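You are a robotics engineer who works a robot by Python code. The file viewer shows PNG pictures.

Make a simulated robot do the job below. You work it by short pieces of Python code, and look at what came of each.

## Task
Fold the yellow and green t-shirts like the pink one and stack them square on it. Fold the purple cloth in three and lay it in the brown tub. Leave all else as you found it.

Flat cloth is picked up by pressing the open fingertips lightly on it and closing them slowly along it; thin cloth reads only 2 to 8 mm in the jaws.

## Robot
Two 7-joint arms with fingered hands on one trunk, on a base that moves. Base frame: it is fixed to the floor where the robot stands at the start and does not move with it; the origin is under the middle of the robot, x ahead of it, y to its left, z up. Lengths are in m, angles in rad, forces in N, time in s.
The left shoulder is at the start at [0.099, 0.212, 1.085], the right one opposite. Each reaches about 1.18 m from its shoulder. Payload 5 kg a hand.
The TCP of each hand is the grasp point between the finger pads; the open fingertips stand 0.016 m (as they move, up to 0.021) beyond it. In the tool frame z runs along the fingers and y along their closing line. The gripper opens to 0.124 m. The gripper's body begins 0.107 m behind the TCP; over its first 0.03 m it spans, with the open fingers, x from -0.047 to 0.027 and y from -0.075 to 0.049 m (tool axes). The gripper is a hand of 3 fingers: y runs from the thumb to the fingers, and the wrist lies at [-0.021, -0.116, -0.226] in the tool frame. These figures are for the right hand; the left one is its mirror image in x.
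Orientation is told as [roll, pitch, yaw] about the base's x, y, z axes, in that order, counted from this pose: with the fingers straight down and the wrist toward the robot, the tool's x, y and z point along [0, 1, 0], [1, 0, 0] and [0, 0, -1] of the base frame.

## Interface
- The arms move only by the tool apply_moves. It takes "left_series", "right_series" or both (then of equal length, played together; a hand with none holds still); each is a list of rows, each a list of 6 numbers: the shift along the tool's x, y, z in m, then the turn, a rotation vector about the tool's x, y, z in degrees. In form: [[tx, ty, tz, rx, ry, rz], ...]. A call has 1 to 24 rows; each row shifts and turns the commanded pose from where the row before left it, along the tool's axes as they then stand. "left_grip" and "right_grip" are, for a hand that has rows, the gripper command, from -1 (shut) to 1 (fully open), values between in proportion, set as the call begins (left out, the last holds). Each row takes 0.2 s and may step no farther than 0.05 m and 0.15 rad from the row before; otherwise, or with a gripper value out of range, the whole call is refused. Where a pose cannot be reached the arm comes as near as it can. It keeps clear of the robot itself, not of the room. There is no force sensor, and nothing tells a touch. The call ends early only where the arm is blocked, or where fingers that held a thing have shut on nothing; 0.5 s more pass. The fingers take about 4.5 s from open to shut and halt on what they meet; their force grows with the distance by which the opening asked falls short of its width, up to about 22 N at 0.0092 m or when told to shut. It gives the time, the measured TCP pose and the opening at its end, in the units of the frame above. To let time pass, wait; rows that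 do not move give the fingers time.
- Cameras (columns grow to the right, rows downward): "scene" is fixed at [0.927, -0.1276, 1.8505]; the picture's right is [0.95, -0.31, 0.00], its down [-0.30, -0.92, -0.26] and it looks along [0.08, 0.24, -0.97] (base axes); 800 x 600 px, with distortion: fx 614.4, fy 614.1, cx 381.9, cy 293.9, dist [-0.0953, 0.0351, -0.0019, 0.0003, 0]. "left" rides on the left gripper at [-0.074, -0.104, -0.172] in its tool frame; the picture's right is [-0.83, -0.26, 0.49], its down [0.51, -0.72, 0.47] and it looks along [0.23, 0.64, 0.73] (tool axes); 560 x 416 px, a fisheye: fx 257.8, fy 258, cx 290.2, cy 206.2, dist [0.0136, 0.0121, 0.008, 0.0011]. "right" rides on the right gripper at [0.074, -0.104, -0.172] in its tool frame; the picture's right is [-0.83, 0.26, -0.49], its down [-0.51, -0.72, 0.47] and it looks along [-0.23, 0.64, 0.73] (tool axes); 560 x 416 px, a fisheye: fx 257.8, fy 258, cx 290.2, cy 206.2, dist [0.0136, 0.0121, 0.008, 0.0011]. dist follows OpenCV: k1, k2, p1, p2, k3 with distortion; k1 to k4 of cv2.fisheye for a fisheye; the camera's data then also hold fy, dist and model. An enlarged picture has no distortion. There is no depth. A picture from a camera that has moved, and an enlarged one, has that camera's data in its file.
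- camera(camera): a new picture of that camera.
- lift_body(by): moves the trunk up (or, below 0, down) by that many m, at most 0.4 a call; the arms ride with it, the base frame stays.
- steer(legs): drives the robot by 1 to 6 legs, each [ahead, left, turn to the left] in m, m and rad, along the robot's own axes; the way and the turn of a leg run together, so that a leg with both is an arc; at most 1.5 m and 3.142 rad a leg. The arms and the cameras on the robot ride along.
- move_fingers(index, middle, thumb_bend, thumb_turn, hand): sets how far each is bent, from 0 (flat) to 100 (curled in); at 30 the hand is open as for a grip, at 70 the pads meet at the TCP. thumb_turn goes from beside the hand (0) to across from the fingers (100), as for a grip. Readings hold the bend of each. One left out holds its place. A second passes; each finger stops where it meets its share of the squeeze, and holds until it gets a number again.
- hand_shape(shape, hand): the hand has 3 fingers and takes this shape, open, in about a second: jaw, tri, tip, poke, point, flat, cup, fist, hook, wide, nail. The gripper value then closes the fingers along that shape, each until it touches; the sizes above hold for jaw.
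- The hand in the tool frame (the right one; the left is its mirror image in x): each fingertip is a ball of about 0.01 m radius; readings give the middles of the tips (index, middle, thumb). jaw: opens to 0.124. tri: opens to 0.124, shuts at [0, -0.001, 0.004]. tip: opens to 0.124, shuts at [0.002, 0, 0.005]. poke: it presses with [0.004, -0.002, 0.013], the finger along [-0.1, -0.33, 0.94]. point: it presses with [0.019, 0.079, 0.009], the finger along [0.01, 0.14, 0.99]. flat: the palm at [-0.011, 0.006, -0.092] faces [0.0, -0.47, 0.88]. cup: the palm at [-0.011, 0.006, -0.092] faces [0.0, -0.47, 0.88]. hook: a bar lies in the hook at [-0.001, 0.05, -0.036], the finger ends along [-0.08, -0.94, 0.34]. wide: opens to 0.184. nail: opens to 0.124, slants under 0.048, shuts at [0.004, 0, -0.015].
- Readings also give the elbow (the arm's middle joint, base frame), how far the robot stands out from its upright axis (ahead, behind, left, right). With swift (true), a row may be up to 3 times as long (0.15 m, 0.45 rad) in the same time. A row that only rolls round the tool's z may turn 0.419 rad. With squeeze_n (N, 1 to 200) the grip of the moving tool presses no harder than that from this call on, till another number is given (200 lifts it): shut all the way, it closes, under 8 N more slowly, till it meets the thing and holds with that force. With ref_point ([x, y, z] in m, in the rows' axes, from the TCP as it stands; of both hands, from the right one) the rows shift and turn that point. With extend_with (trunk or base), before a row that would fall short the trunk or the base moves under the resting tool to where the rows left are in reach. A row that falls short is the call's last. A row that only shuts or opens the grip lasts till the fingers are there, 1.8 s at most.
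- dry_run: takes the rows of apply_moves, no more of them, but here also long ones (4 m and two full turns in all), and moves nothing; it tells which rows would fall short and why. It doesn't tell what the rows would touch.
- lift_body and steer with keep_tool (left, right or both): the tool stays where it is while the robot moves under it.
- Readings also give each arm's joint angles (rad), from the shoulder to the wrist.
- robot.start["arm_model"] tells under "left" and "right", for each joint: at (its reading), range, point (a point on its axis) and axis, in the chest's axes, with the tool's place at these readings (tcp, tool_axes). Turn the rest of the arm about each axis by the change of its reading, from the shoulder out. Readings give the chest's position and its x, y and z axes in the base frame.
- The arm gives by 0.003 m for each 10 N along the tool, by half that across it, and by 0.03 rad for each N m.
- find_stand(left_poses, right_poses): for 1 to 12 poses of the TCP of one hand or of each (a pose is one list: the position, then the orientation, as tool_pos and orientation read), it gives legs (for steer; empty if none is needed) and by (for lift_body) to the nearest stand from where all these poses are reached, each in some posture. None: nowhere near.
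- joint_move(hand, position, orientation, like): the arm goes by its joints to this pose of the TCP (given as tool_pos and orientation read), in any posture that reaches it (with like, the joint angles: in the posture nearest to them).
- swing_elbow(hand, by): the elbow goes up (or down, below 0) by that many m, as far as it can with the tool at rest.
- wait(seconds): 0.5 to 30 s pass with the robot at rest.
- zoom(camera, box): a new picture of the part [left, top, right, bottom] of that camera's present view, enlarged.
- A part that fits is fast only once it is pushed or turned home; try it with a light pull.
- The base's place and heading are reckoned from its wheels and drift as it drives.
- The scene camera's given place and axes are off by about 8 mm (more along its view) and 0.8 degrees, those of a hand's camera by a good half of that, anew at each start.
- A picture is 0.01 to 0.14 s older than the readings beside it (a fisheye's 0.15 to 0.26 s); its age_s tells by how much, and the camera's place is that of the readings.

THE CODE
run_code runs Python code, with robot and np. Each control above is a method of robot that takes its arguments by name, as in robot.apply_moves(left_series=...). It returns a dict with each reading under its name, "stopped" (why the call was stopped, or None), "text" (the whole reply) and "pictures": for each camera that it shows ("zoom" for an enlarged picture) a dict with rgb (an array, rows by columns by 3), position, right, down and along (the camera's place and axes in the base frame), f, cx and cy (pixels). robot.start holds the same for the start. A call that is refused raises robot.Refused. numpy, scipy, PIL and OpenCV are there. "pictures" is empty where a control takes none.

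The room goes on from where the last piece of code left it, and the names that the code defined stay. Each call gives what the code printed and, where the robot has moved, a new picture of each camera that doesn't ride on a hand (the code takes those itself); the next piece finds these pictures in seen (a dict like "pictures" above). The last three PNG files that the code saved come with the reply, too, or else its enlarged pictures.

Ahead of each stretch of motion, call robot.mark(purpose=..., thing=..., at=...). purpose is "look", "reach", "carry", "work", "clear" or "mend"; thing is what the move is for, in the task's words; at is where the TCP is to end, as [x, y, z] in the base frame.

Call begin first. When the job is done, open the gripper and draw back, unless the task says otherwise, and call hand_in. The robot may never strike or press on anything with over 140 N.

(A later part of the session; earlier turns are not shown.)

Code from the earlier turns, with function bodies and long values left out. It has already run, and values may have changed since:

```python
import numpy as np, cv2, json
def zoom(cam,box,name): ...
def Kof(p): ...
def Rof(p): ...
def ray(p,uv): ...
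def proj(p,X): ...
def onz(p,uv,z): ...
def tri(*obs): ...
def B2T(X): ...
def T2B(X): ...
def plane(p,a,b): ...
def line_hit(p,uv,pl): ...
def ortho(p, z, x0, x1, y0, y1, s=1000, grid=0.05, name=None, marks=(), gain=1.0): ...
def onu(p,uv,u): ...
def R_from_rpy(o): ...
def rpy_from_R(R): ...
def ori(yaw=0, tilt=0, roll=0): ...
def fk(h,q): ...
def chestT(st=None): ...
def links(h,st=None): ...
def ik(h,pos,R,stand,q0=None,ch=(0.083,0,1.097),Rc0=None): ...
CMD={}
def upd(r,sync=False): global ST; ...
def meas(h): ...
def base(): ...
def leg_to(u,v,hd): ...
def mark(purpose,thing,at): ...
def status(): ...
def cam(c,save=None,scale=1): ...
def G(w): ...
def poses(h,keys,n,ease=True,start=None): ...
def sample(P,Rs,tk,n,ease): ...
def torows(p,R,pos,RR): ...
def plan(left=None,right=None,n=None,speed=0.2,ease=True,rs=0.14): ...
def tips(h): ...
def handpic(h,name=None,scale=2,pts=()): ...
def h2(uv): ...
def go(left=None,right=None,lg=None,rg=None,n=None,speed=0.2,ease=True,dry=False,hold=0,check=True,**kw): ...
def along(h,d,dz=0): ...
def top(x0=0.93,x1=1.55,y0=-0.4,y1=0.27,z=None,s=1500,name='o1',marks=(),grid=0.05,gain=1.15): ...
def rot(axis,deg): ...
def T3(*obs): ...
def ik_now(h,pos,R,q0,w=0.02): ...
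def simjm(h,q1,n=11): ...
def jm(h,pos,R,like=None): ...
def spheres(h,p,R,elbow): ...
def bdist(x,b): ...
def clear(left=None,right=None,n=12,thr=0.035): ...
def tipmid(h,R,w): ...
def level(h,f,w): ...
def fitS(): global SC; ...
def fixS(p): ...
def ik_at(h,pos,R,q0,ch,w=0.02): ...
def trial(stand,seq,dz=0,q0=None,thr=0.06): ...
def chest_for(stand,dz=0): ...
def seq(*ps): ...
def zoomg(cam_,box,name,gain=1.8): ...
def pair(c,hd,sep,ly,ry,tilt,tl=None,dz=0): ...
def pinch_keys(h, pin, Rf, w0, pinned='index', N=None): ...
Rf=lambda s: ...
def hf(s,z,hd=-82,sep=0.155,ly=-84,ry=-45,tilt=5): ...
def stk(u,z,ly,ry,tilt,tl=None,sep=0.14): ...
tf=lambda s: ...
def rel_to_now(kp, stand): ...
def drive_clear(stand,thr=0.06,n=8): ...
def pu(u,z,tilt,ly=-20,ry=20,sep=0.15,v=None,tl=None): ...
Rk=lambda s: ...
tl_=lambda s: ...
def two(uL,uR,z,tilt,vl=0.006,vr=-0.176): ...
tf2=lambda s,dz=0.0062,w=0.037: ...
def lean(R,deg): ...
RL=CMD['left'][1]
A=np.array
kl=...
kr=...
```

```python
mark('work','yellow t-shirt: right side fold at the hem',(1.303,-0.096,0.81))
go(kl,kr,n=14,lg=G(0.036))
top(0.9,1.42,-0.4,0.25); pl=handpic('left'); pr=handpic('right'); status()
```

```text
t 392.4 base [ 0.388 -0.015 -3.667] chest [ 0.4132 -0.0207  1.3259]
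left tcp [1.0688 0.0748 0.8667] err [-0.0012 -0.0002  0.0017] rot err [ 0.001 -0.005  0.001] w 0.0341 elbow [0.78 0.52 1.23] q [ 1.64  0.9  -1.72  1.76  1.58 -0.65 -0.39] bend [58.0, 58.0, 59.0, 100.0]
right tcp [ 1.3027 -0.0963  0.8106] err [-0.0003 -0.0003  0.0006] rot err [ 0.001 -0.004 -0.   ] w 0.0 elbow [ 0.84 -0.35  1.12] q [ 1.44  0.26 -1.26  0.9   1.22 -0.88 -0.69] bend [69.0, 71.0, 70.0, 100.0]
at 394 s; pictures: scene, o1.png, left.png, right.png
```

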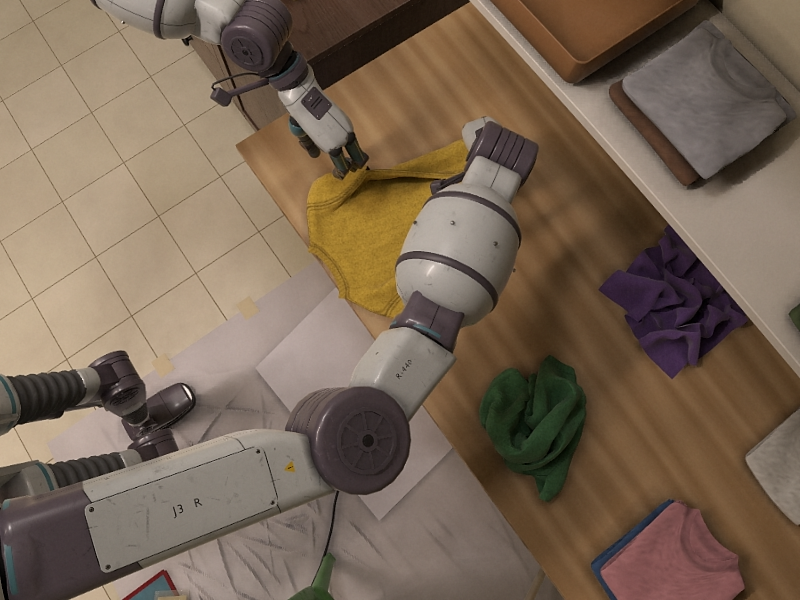

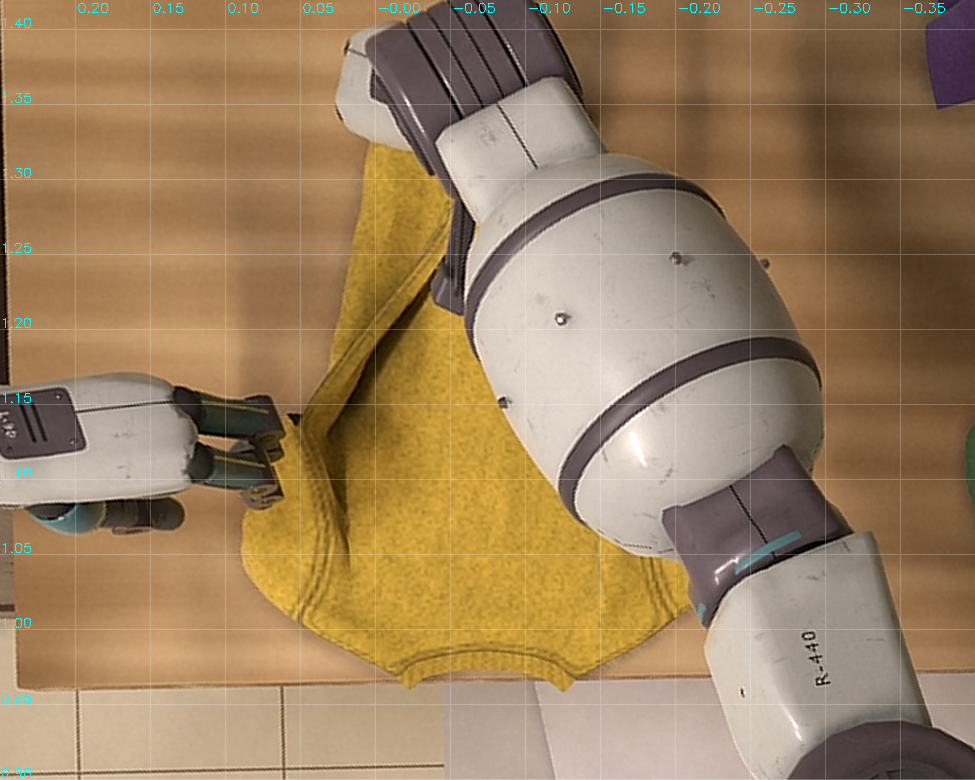

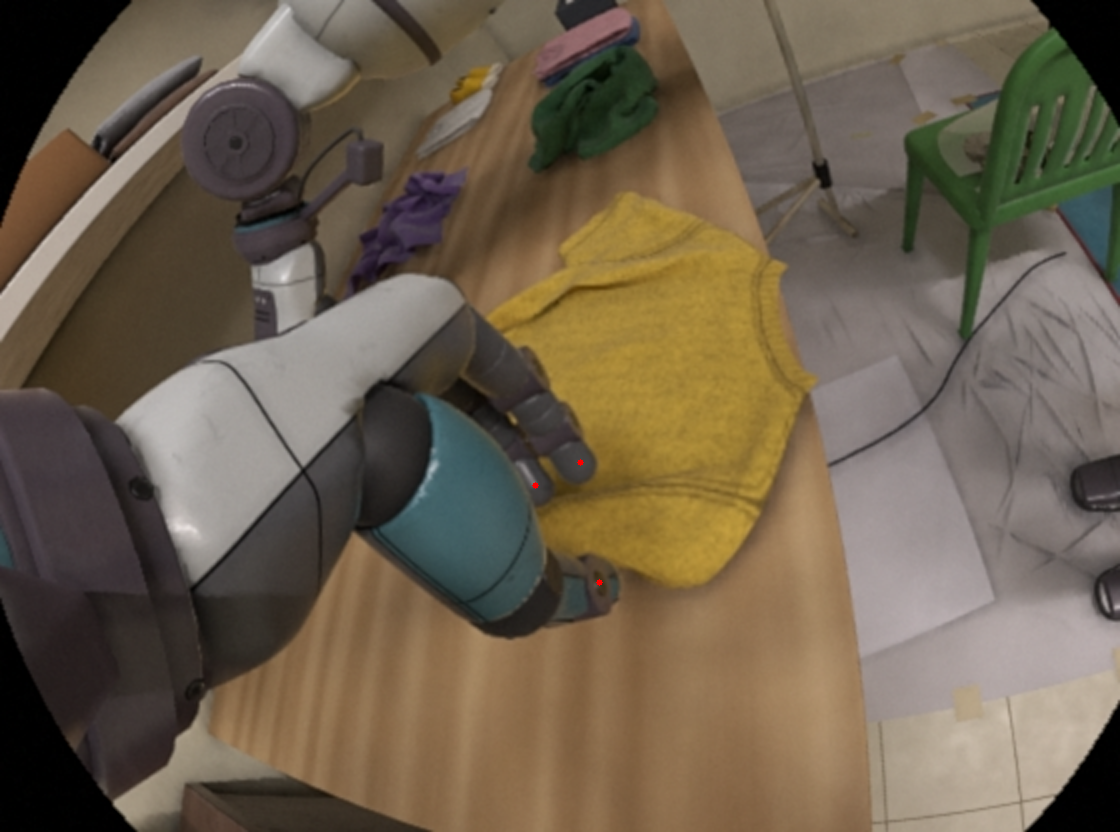

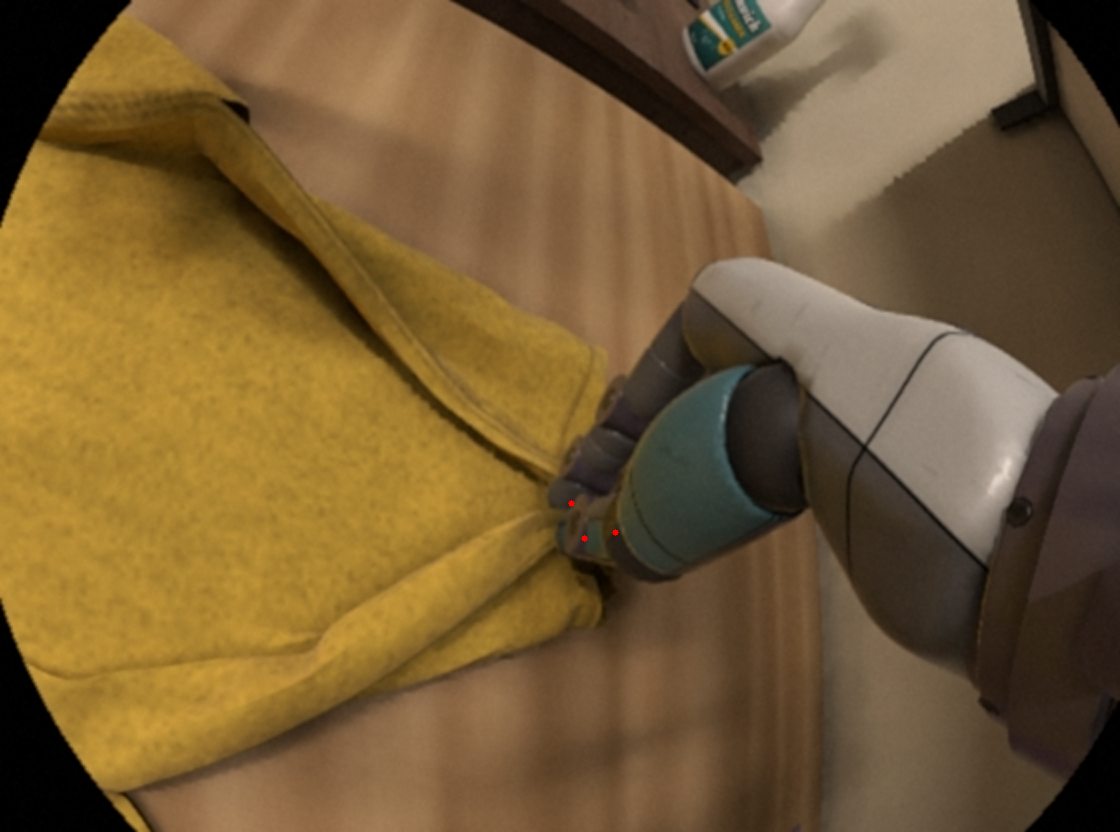

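```python
ortho(pr,0.785,1.0,1.42,-0.3,0.15,s=1800,name='o1'); ortho(pl,0.785,0.92,1.25,-0.35,0.15,s=1800,name='o2')
```

```text
at 394 s; pictures: o1.png, o2.png
```

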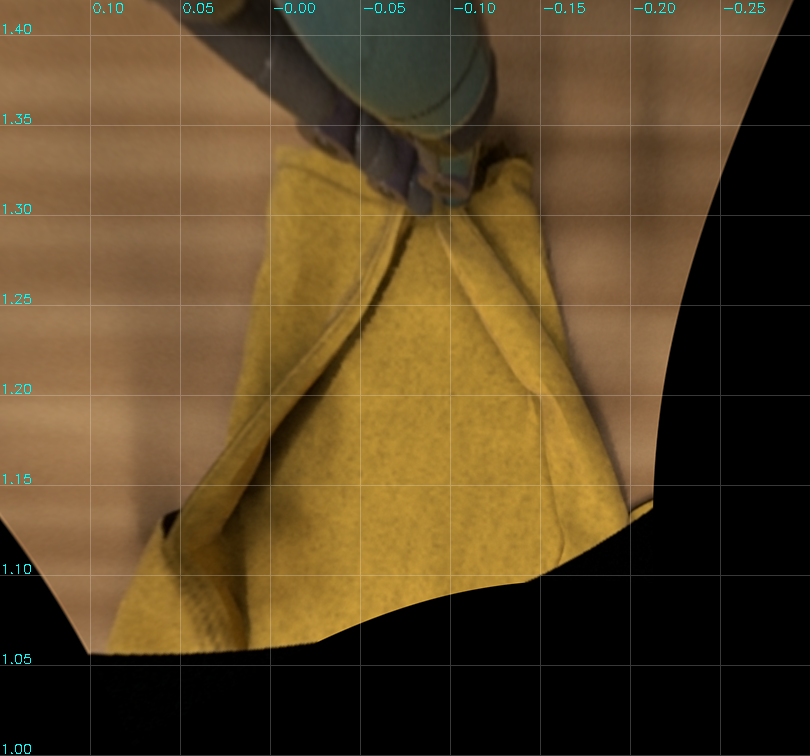

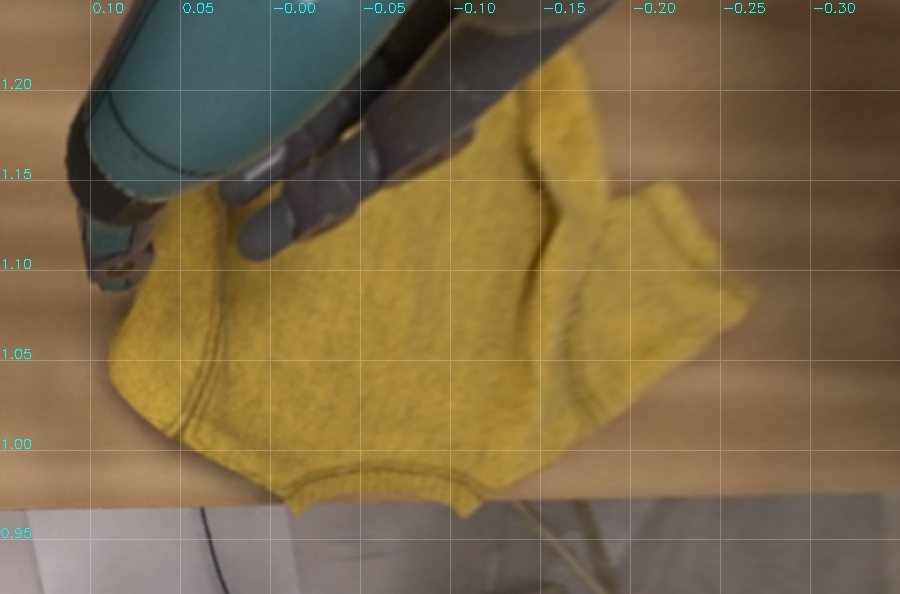

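```python
RR=CMD['right'][1]
mark('clear','yellow t-shirt: right hem corner',(1.306,-0.086,0.812))
go(None,[(A([1.306,-0.086,0.813]),RR)],rg=G(0.026),n=4,hold=1)
mark('reach','yellow t-shirt: right sleeve',(1.08,-0.28,0.865))
kr=[(A([1.297,-0.095,0.85]),RR),(A([1.22,-0.17,0.88]),ori(66,-5)),(A([1.13,-0.24,0.88]),ori(66,0)),(A([1.08,-0.28,0.865]),ori(66,0))]
go(None,kr,rg=G(0.036),n=12)
top(0.9,1.42,-0.4,0.25); pl=handpic('left'); pr=handpic('right'); status()
```

```text
t 398.5 base [ 0.388 -0.015 -3.667] chest [ 0.4134 -0.0212  1.3254]
left tcp [1.069  0.0745 0.8669] err [-0.001  -0.0005  0.0019] rot err [ 0.    -0.004  0.001] w 0.0341 elbow [0.78 0.52 1.23] q [ 1.64  0.9  -1.72  1.76  1.58 -0.65 -0.39] bend [58.0, 58.0, 59.0, 100.0]
right tcp [ 1.0795 -0.2803  0.8659] err [-0.0005 -0.0003  0.0009] rot err [ 0.    -0.004 -0.003] w 0.0359 elbow [ 0.66 -0.6   1.13] q [ 1.23  0.89 -1.1   1.61  1.58 -0.99 -0.72] bend [58.0, 58.0, 58.0, 100.0]
at 398 s; pictures: scene, o1.png, left.png, right.png
```

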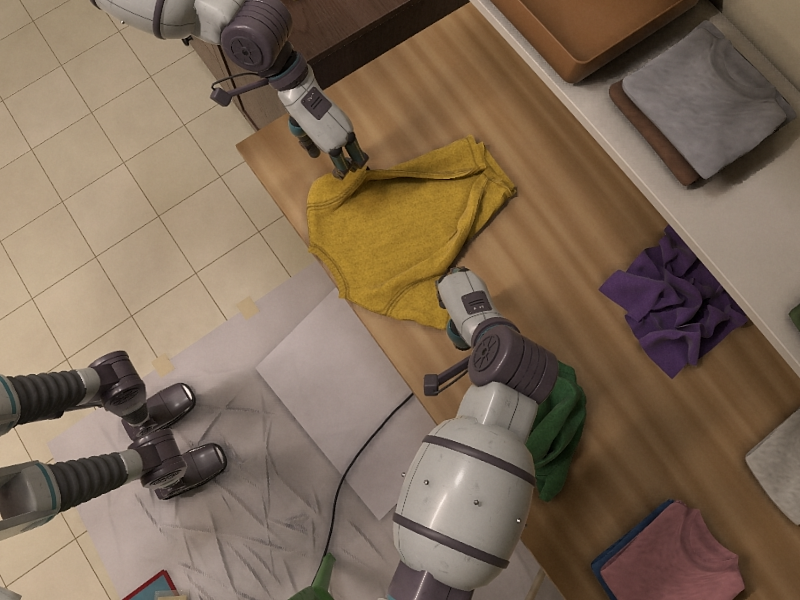

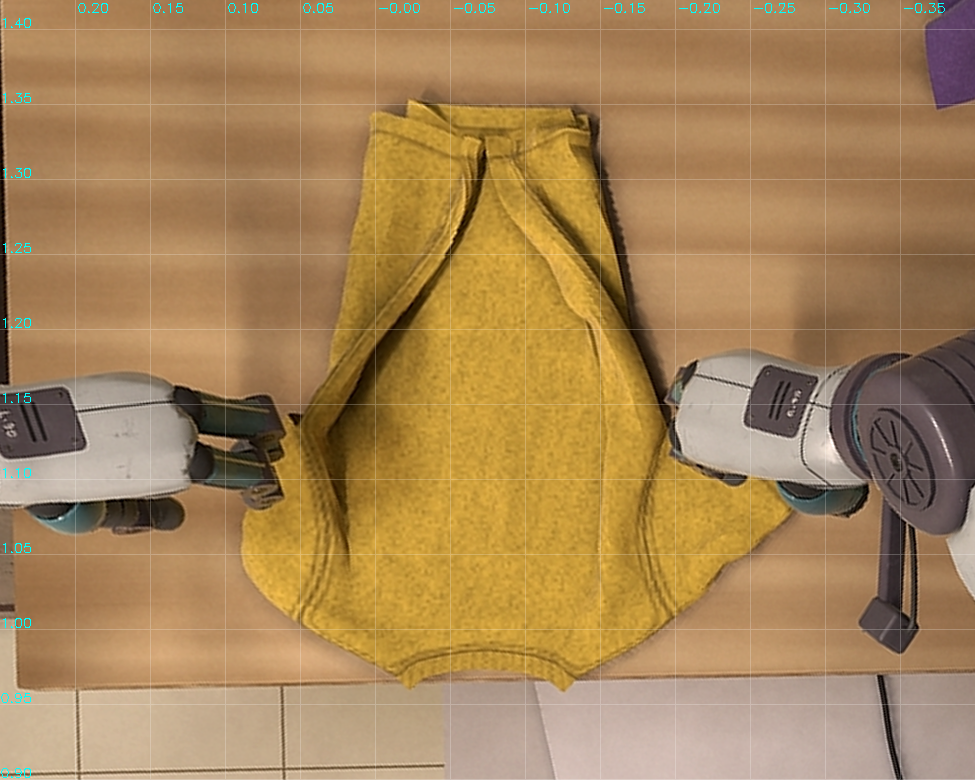

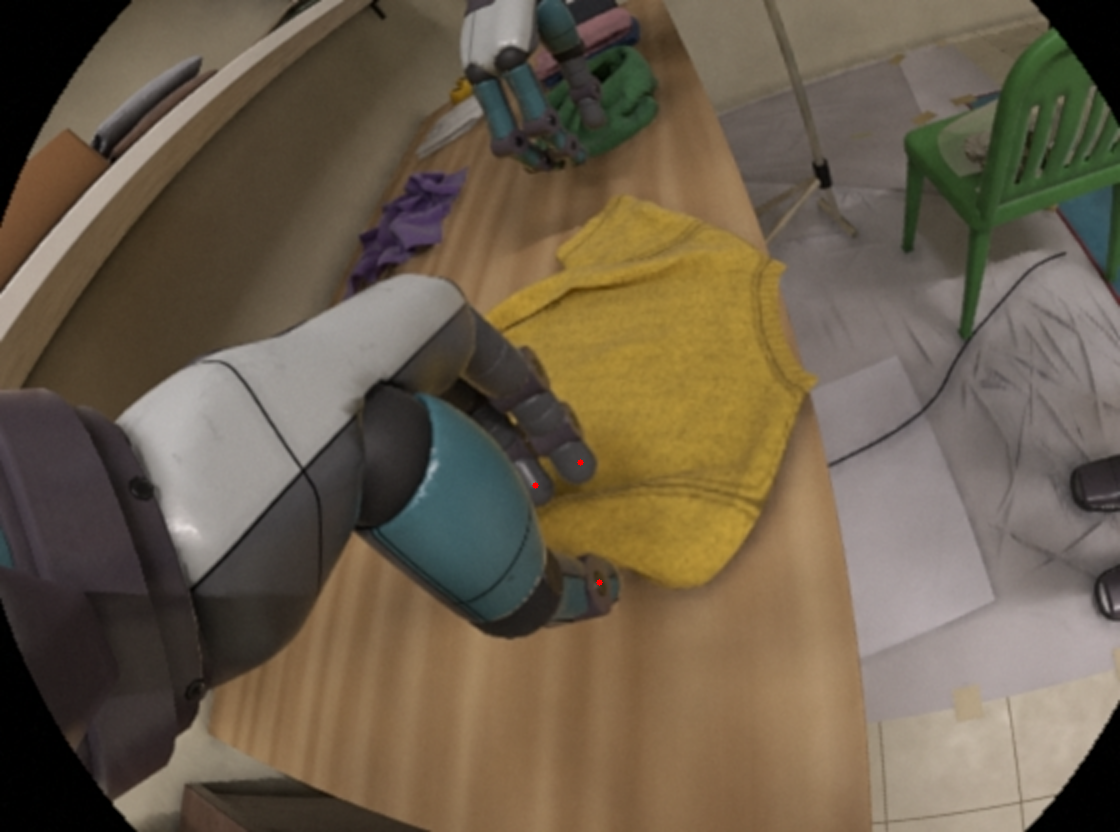

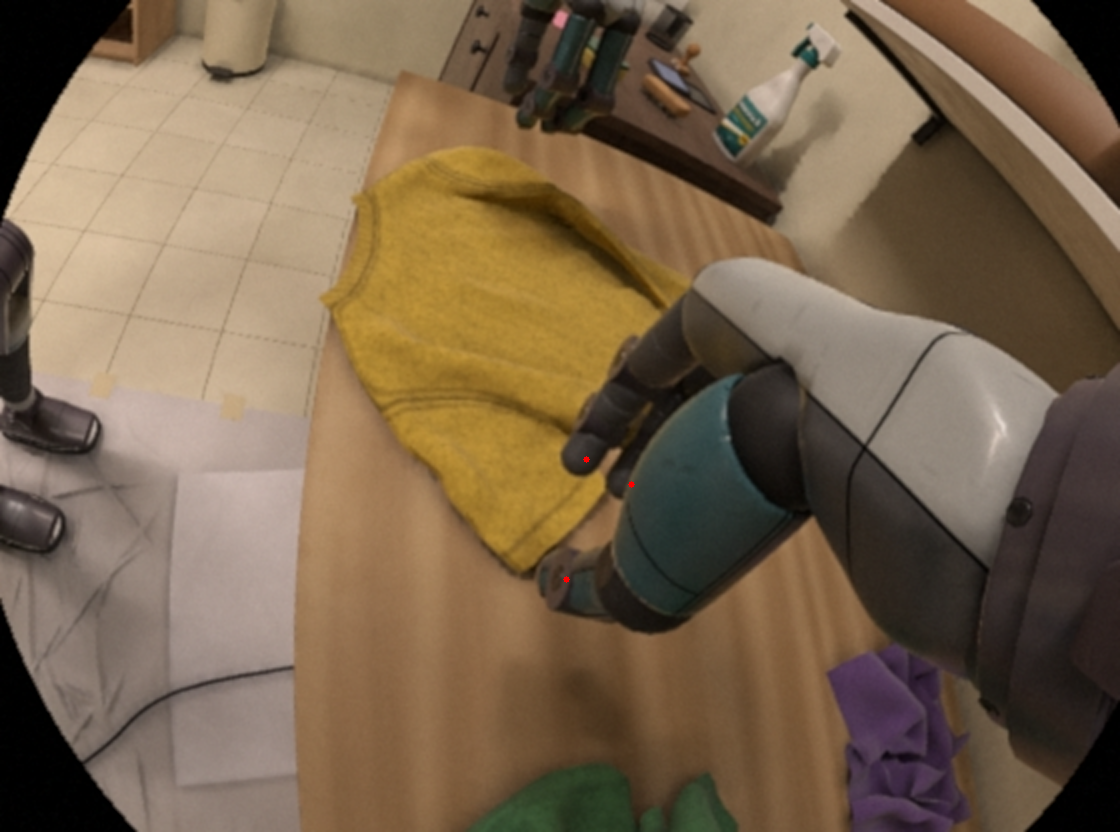

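```python
ortho(pr,0.783,0.93,1.22,-0.36,-0.05,s=2500,name='o1',grid=0.02); ortho(pl,0.785,0.93,1.2,-0.1,0.16,s=2500,name='o2',grid=0.02)
zoomg('scene',[290,140,400,240],'o3',1.3)
```

```text
at 398 s; pictures: o1.png, o2.png, o3.png
```

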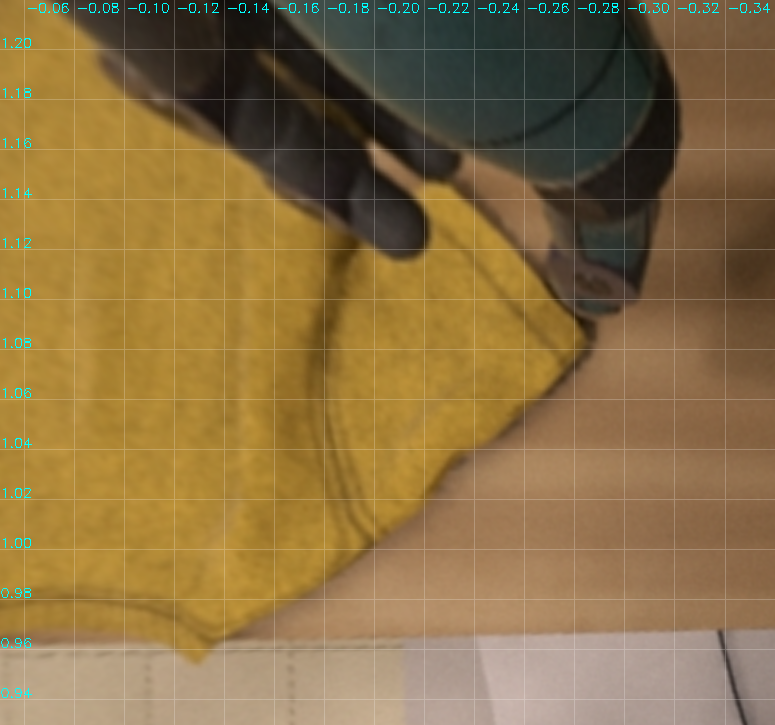

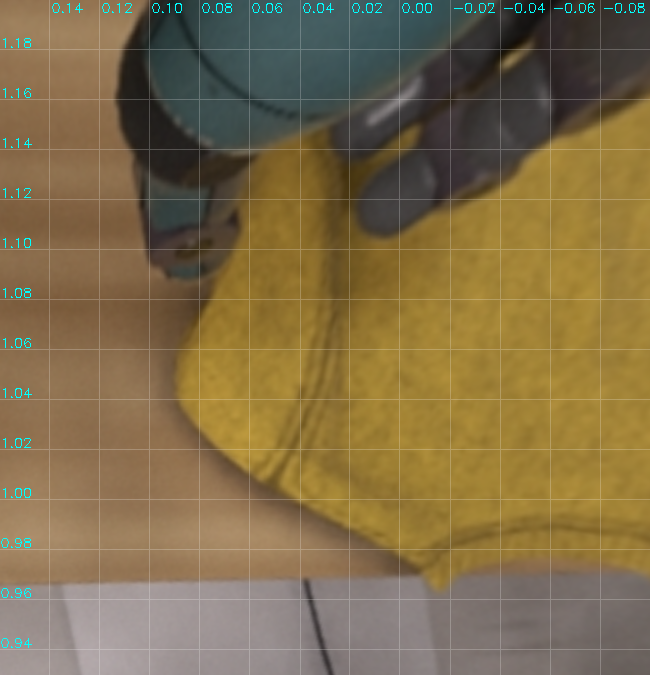

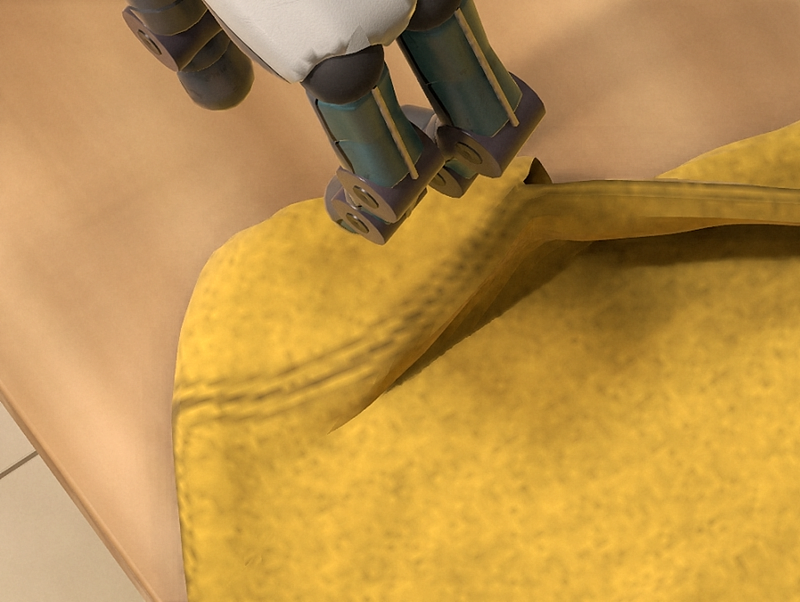

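```python
KL=pinch_keys('left',(1.055,0.053,0.7945),lambda s:ori(-72,tf(s)*1.2),0.036,N=7)
KR=pinch_keys('right',(1.079,-0.246,0.7905),lambda s:ori(68,tf(s)),0.036,N=7)
for K,h in((KL,'left'),(KR,'right')):
    for k,w in((K[0],0.036),(K[-1],0)):
        ti,tt=tipmid(h,k[1],w); print(h,(k[0]+ti).round(4),(k[0]+tt).round(4))
up=lambda k,dz:(k[0]+A([0,0,dz]),k[1])
mark('reach','yellow t-shirt: both sleeves',tuple(KR[0][0]))
go([up(KL[0],0.025),KL[0]],[up(KR[0],0.025),KR[0]],n=7)
pl=handpic('left'); pr=handpic('right'); status(); print(tips('left'),tips('right'))
```

```text
left [1.055  0.053  0.7945] [1.0463 0.1089 0.7899]
left [1.055  0.053  0.7945] [1.0576 0.0742 0.7894]
right [ 1.079  -0.246   0.7905] [ 1.0664 -0.3012  0.7868]
right [ 1.079  -0.246   0.7905] [ 1.08   -0.2676  0.7865]
t 400.9 base [ 0.388 -0.015 -3.667] chest [ 0.4126 -0.0205  1.3252]
left tcp [1.0536 0.0824 0.7976] err [-0.0012 -0.0003  0.0012] rot err [-0.002 -0.003  0.003] w 0.0343 elbow [0.76 0.53 1.19] q [ 1.49  0.91 -1.69  1.7   1.71 -0.5  -0.65] bend [58.0, 58.0, 59.0, 100.0]
right tcp [ 1.0764 -0.2762  0.7977] err [-0.0003 -0.0006  0.0048] rot err [-0.006  0.003 -0.001] w 0.0345 elbow [ 0.65 -0.59  1.1 ] q [ 1.13  0.85 -1.08  1.51  1.67 -0.9  -0.92] bend [58.0, 58.0, 59.0, 100.0]
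[[1.0544 0.054  0.7953]
 [1.077  0.061  0.797 ]
 [1.0446 0.1096 0.7906]] [[ 1.0793 -0.2471  0.795 ]
 [ 1.1021 -0.2562  0.7959]
 [ 1.0659 -0.302   0.7915]]
at 401 s; pictures: scene, left.png, right.png
```

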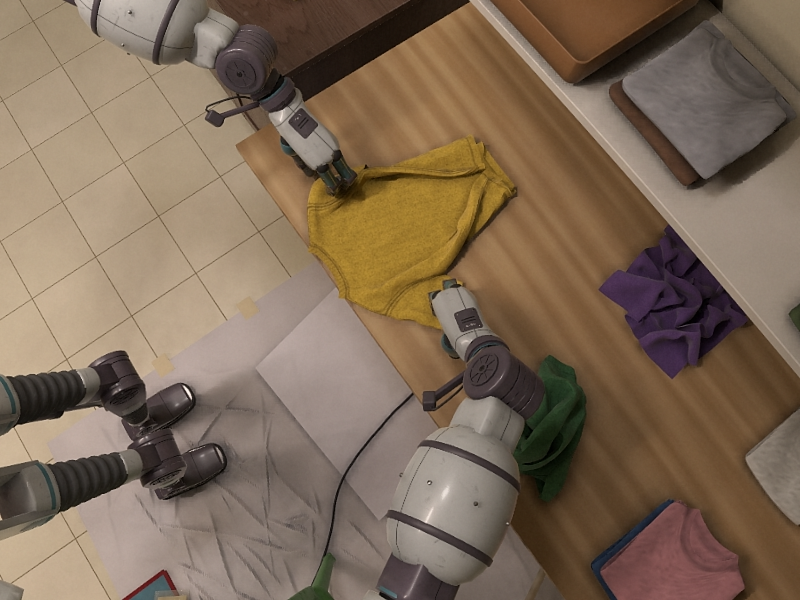

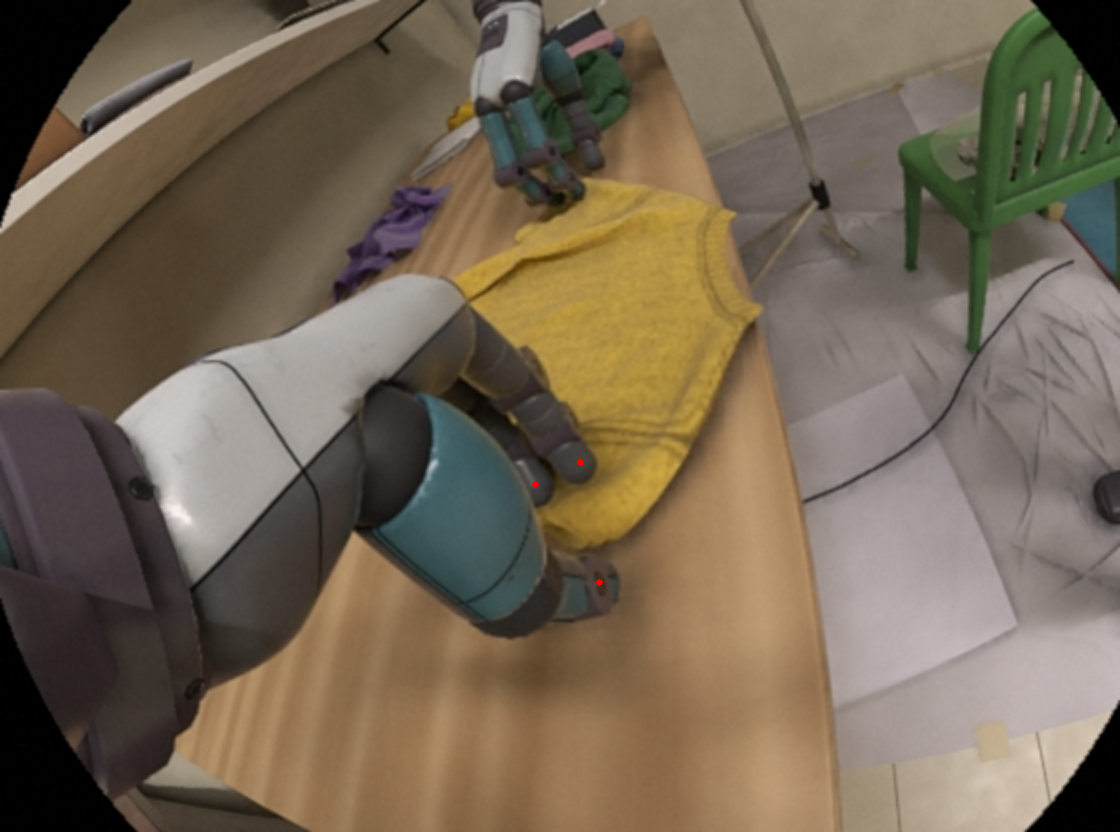

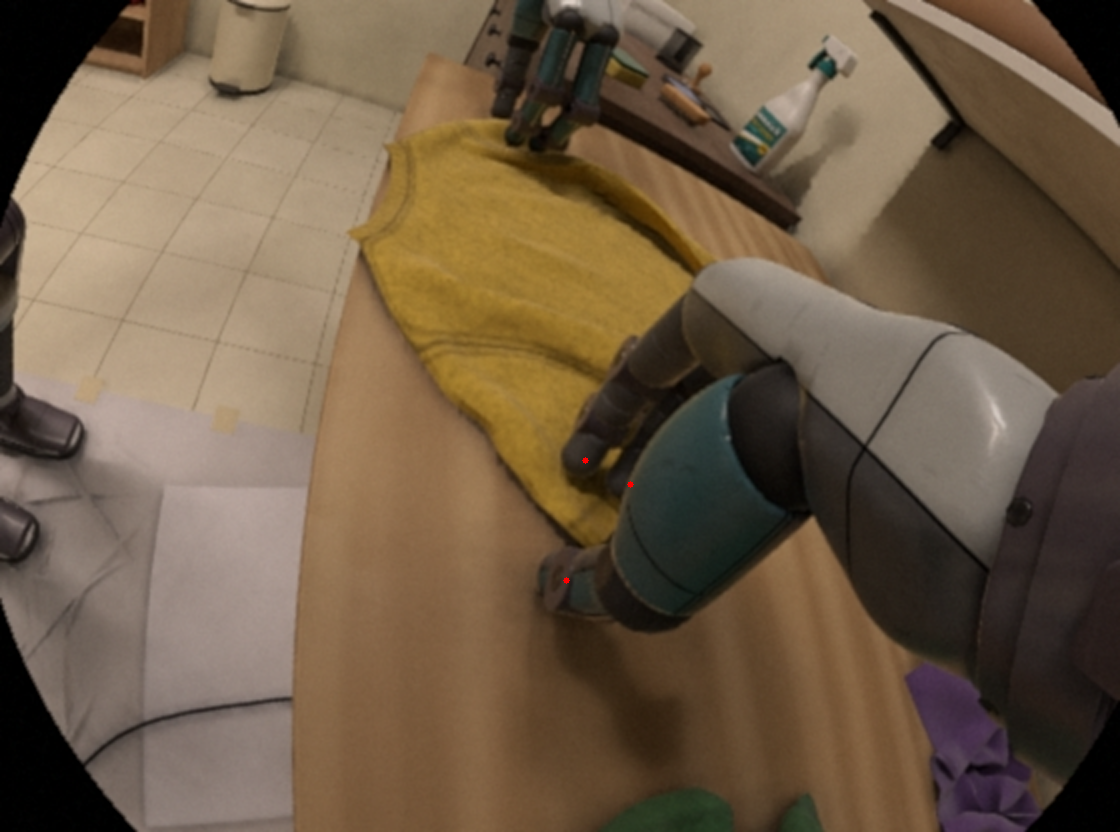

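```python
mark('reach','yellow t-shirt: both sleeves',tuple(KR[-1][0]))
go([up(k,-0.0025) for k in KL[1:]],[up(k,0.0015) for k in KR[1:]],lg=-1,rg=-1,n=7,ease=False,hold=3)
pl=handpic('left'); pr=handpic('right'); status(); print(tips('left'),tips('right'))
```

```text
t 403.4 base [ 0.388 -0.015 -3.667] chest [ 0.4128 -0.0209  1.3253]
left tcp [1.06   0.0659 0.7975] err [-0.0002 -0.0003  0.004 ] rot err [ 0.001 -0.003 -0.001] w 0.0 elbow [0.73 0.53 1.14] q [ 1.29  0.93 -1.48  1.66  2.02 -0.44 -1.05] bend [68.0, 71.0, 70.0, 100.0]
right tcp [ 1.0828 -0.2597  0.7968] err [-0.0005 -0.0002  0.0028] rot err [-0.001 -0.001 -0.001] w 0.0 elbow [ 0.63 -0.58  1.07] q [ 1.03  0.83 -0.98  1.47  1.84 -0.84 -1.12] bend [71.0, 72.0, 71.0, 100.0]
[[1.0528 0.0559 0.7941]
 [1.0766 0.0662 0.7938]
 [1.0563 0.0764 0.7892]] [[ 1.0743 -0.2538  0.7934]
 [ 1.0979 -0.2639  0.7929]
 [ 1.0815 -0.2668  0.792 ]]
at 404 s; pictures: scene, left.png, right.png
```

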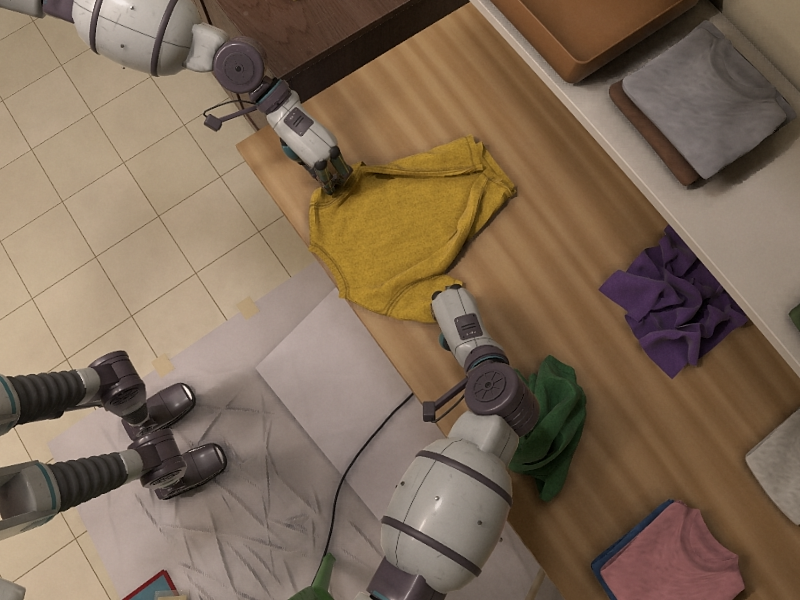

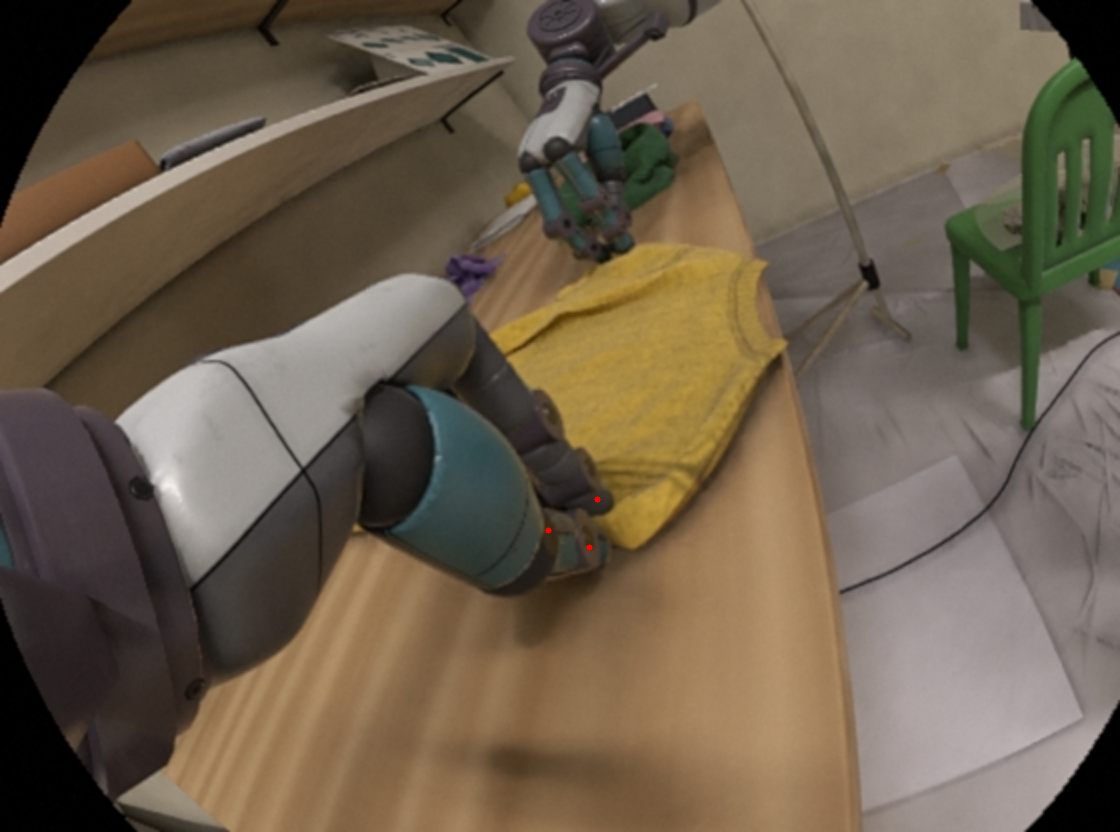

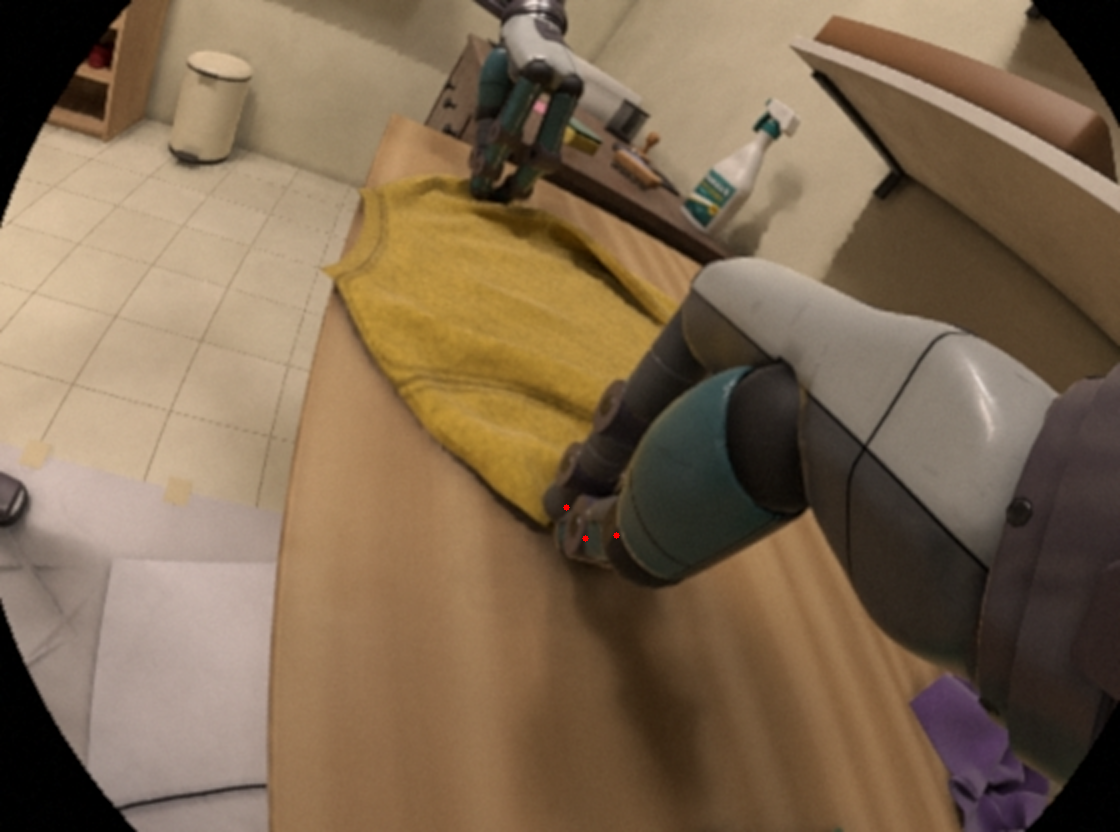

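```python
kl=[(A([1.058,0.055,0.826]),ori(-73,12)),(A([1.056,0.008,0.848]),ori(-74,2)),(A([1.054,-0.04,0.834]),ori(-75,-10)),(A([1.053,-0.072,0.812]),ori(-75,-18))]
p,R=CMD['right']
kr=[(p+A([0,0.001,0.01]),R),(p+A([0,0.002,0.018]),R),(p+A([0,0.003,0.023]),R),(p+A([0,0.004,0.026]),R)]
clear(kl,kr,n=10)
mark('work','yellow t-shirt: left sleeve fold',tuple(kl[-1][0]))
go(kl,kr,n=11)
top(0.9,1.42,-0.4,0.25); pl=handpic('left'); pr=handpic('right'); status()
```

```text
left end q [ 1.69  0.48 -1.82  1.57  1.41 -0.9  -0.11] elbow [0.89 0.35 1.22]
right end q [ 1.06  0.85 -0.98  1.51  1.83 -0.85 -1.07] elbow [ 0.63 -0.59  1.08]
clear N 10 {}
t 407.1 base [ 0.388 -0.015 -3.667] chest [ 0.4133 -0.0209  1.3262]
left tcp [ 1.0516 -0.073   0.814 ] err [-0.0014 -0.001   0.002 ] rot err [-0.005 -0.001 -0.001] w 0.0 elbow [0.89 0.35 1.23] q [ 1.72  0.47 -1.87  1.57  1.44 -0.86 -0.1 ] bend [68.0, 71.0, 70.0, 100.0]
right tcp [ 1.0828 -0.2554  0.8205] err [-0.0005  0.0001  0.0005] rot err [-0.001 -0.001 -0.001] w 0.0 elbow [ 0.63 -0.59  1.08] q [ 1.05  0.85 -0.98  1.51  1.83 -0.84 -1.07] bend [71.0, 72.0, 70.0, 100.0]
at 408 s; pictures: scene, o1.png, left.png, right.png
```

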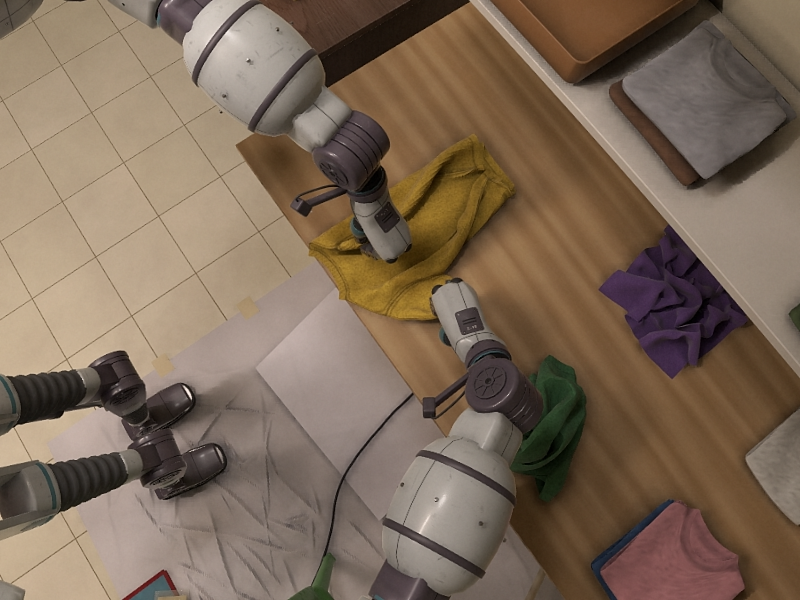

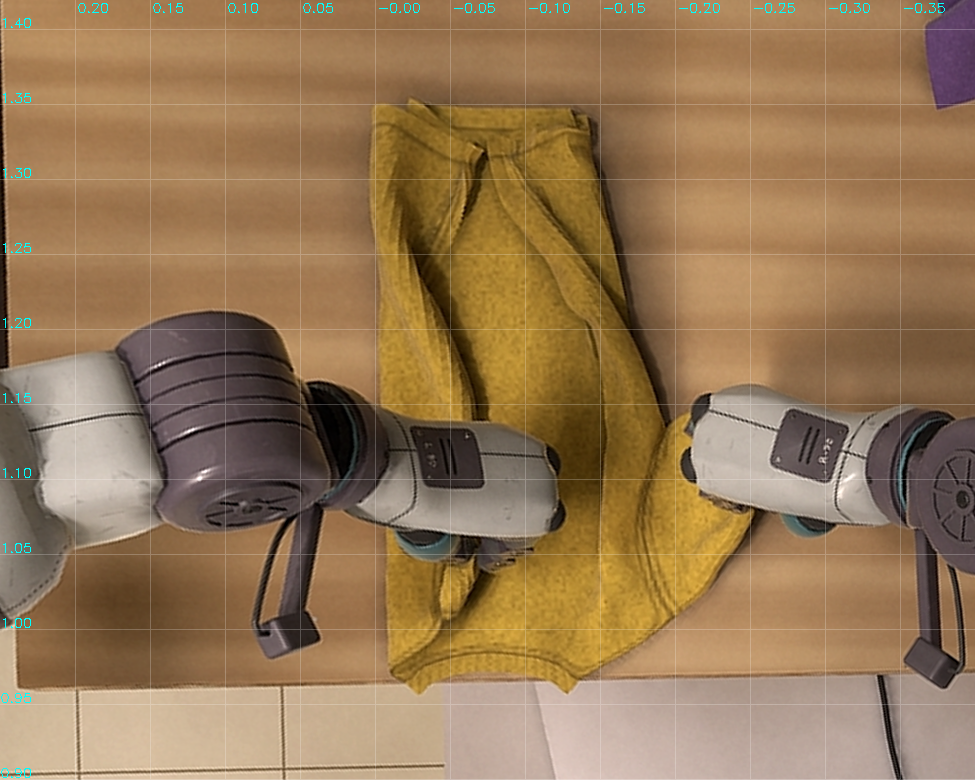

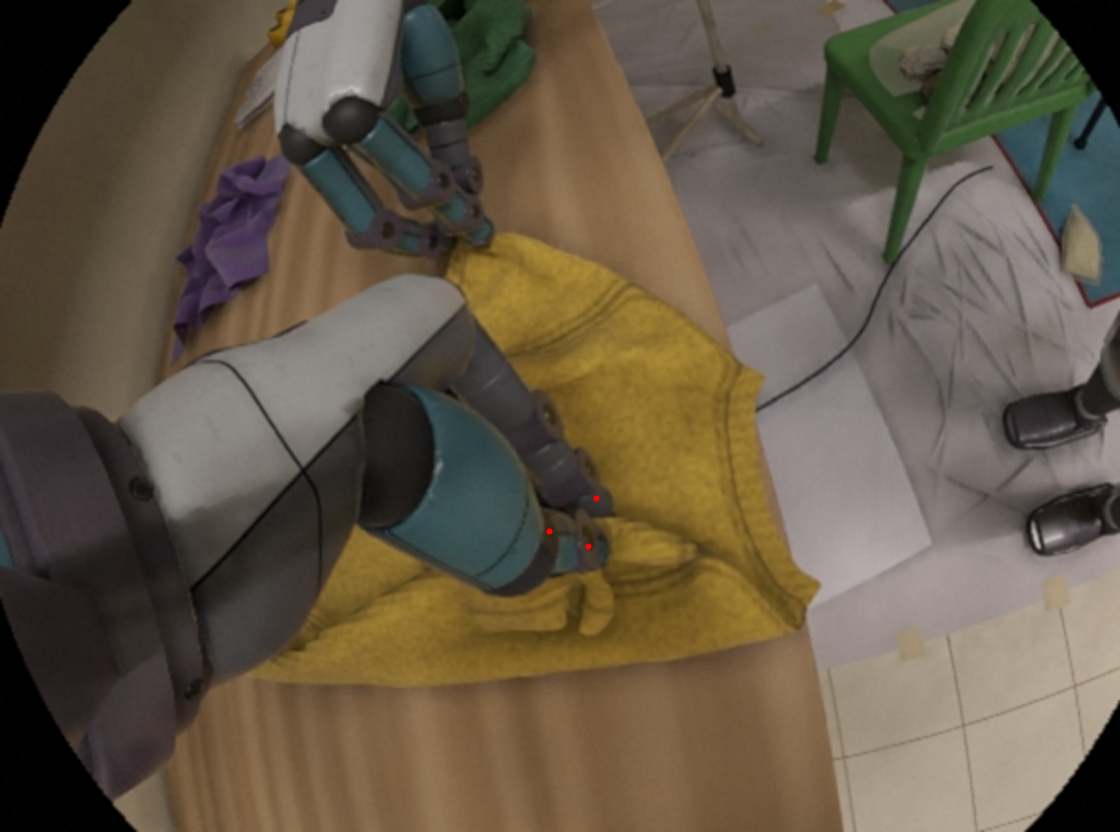

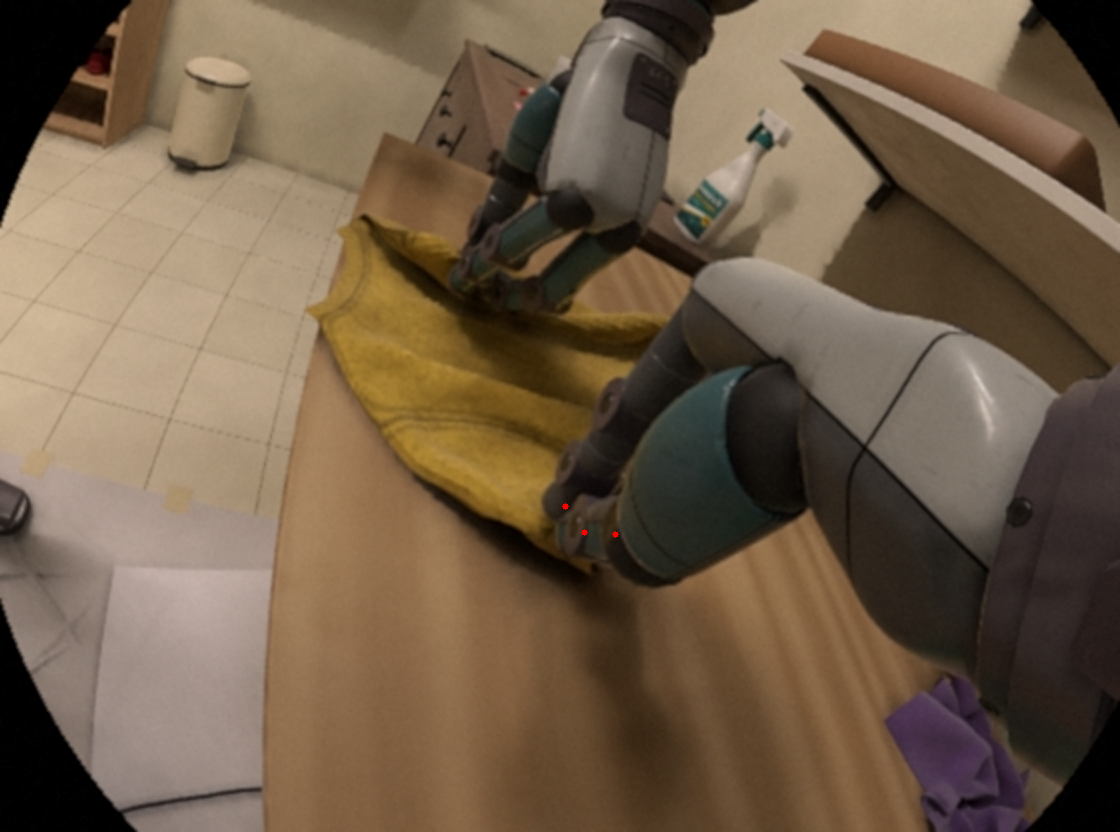

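```python
RL=CMD['left'][1]
mark('clear','yellow t-shirt: left sleeve',(1.056,-0.085,0.813))
go([(along('left',0.012,0.001),RL)],None,lg=G(0.028),n=4,hold=1)
p,R=CMD['right']
kl=[(A([1.06,-0.078,0.85]),RL),(A([1.12,-0.01,0.89]),ori(-60,-8)),(A([1.20,0.04,0.90]),ori(-42,2)),(A([1.26,0.05,0.89]),ori(-28,8)),(A([1.29,0.045,0.875]),ori(-20,12))]
kr=[(p+A([0,0.004,0.008]),R),(A([1.082,-0.215,0.868]),ori(70,10)),(A([1.08,-0.15,0.885]),ori(72,2)),(A([1.078,-0.085,0.858]),ori(74,-10)),(A([1.077,-0.045,0.818]),ori(75,-18))]
clear(kl,kr,n=14)
mark('work','yellow t-shirt: right sleeve fold',tuple(kr[-1][0]))
go(kl,kr,n=15,lg=G(0.036))
top(0.9,1.42,-0.4,0.25); pl=handpic('left'); pr=handpic('right'); status()
```

```text
left end q [ 1.56  0.65 -1.58  1.41  0.67 -0.65  0.91] elbow [0.84 0.42 1.19]
right end q [ 1.38  0.43 -1.35  1.48  1.24 -1.21 -0.39] elbow [ 0.8  -0.43  1.11]
clear N 14 {}
t 413.0 base [ 0.388 -0.015 -3.667] chest [ 0.4131 -0.0213  1.3257]
left tcp [1.2881 0.044  0.8766] err [-0.0019 -0.001   0.0016] rot err [-0.003 -0.003 -0.002] w 0.0343 elbow [0.85 0.42 1.2 ] q [ 1.59  0.65 -1.62  1.42  0.67 -0.64  0.95] bend [58.0, 58.0, 59.0, 100.0]
right tcp [ 1.0757 -0.0451  0.8185] err [-0.0013 -0.0001  0.0005] rot err [-0.004 -0.001  0.002] w 0.0 elbow [ 0.8  -0.43  1.11] q [ 1.39  0.43 -1.36  1.48  1.24 -1.21 -0.39] bend [71.0, 72.0, 70.0, 100.0]
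at 413 s; pictures: scene, o1.png, left.png, right.png
```

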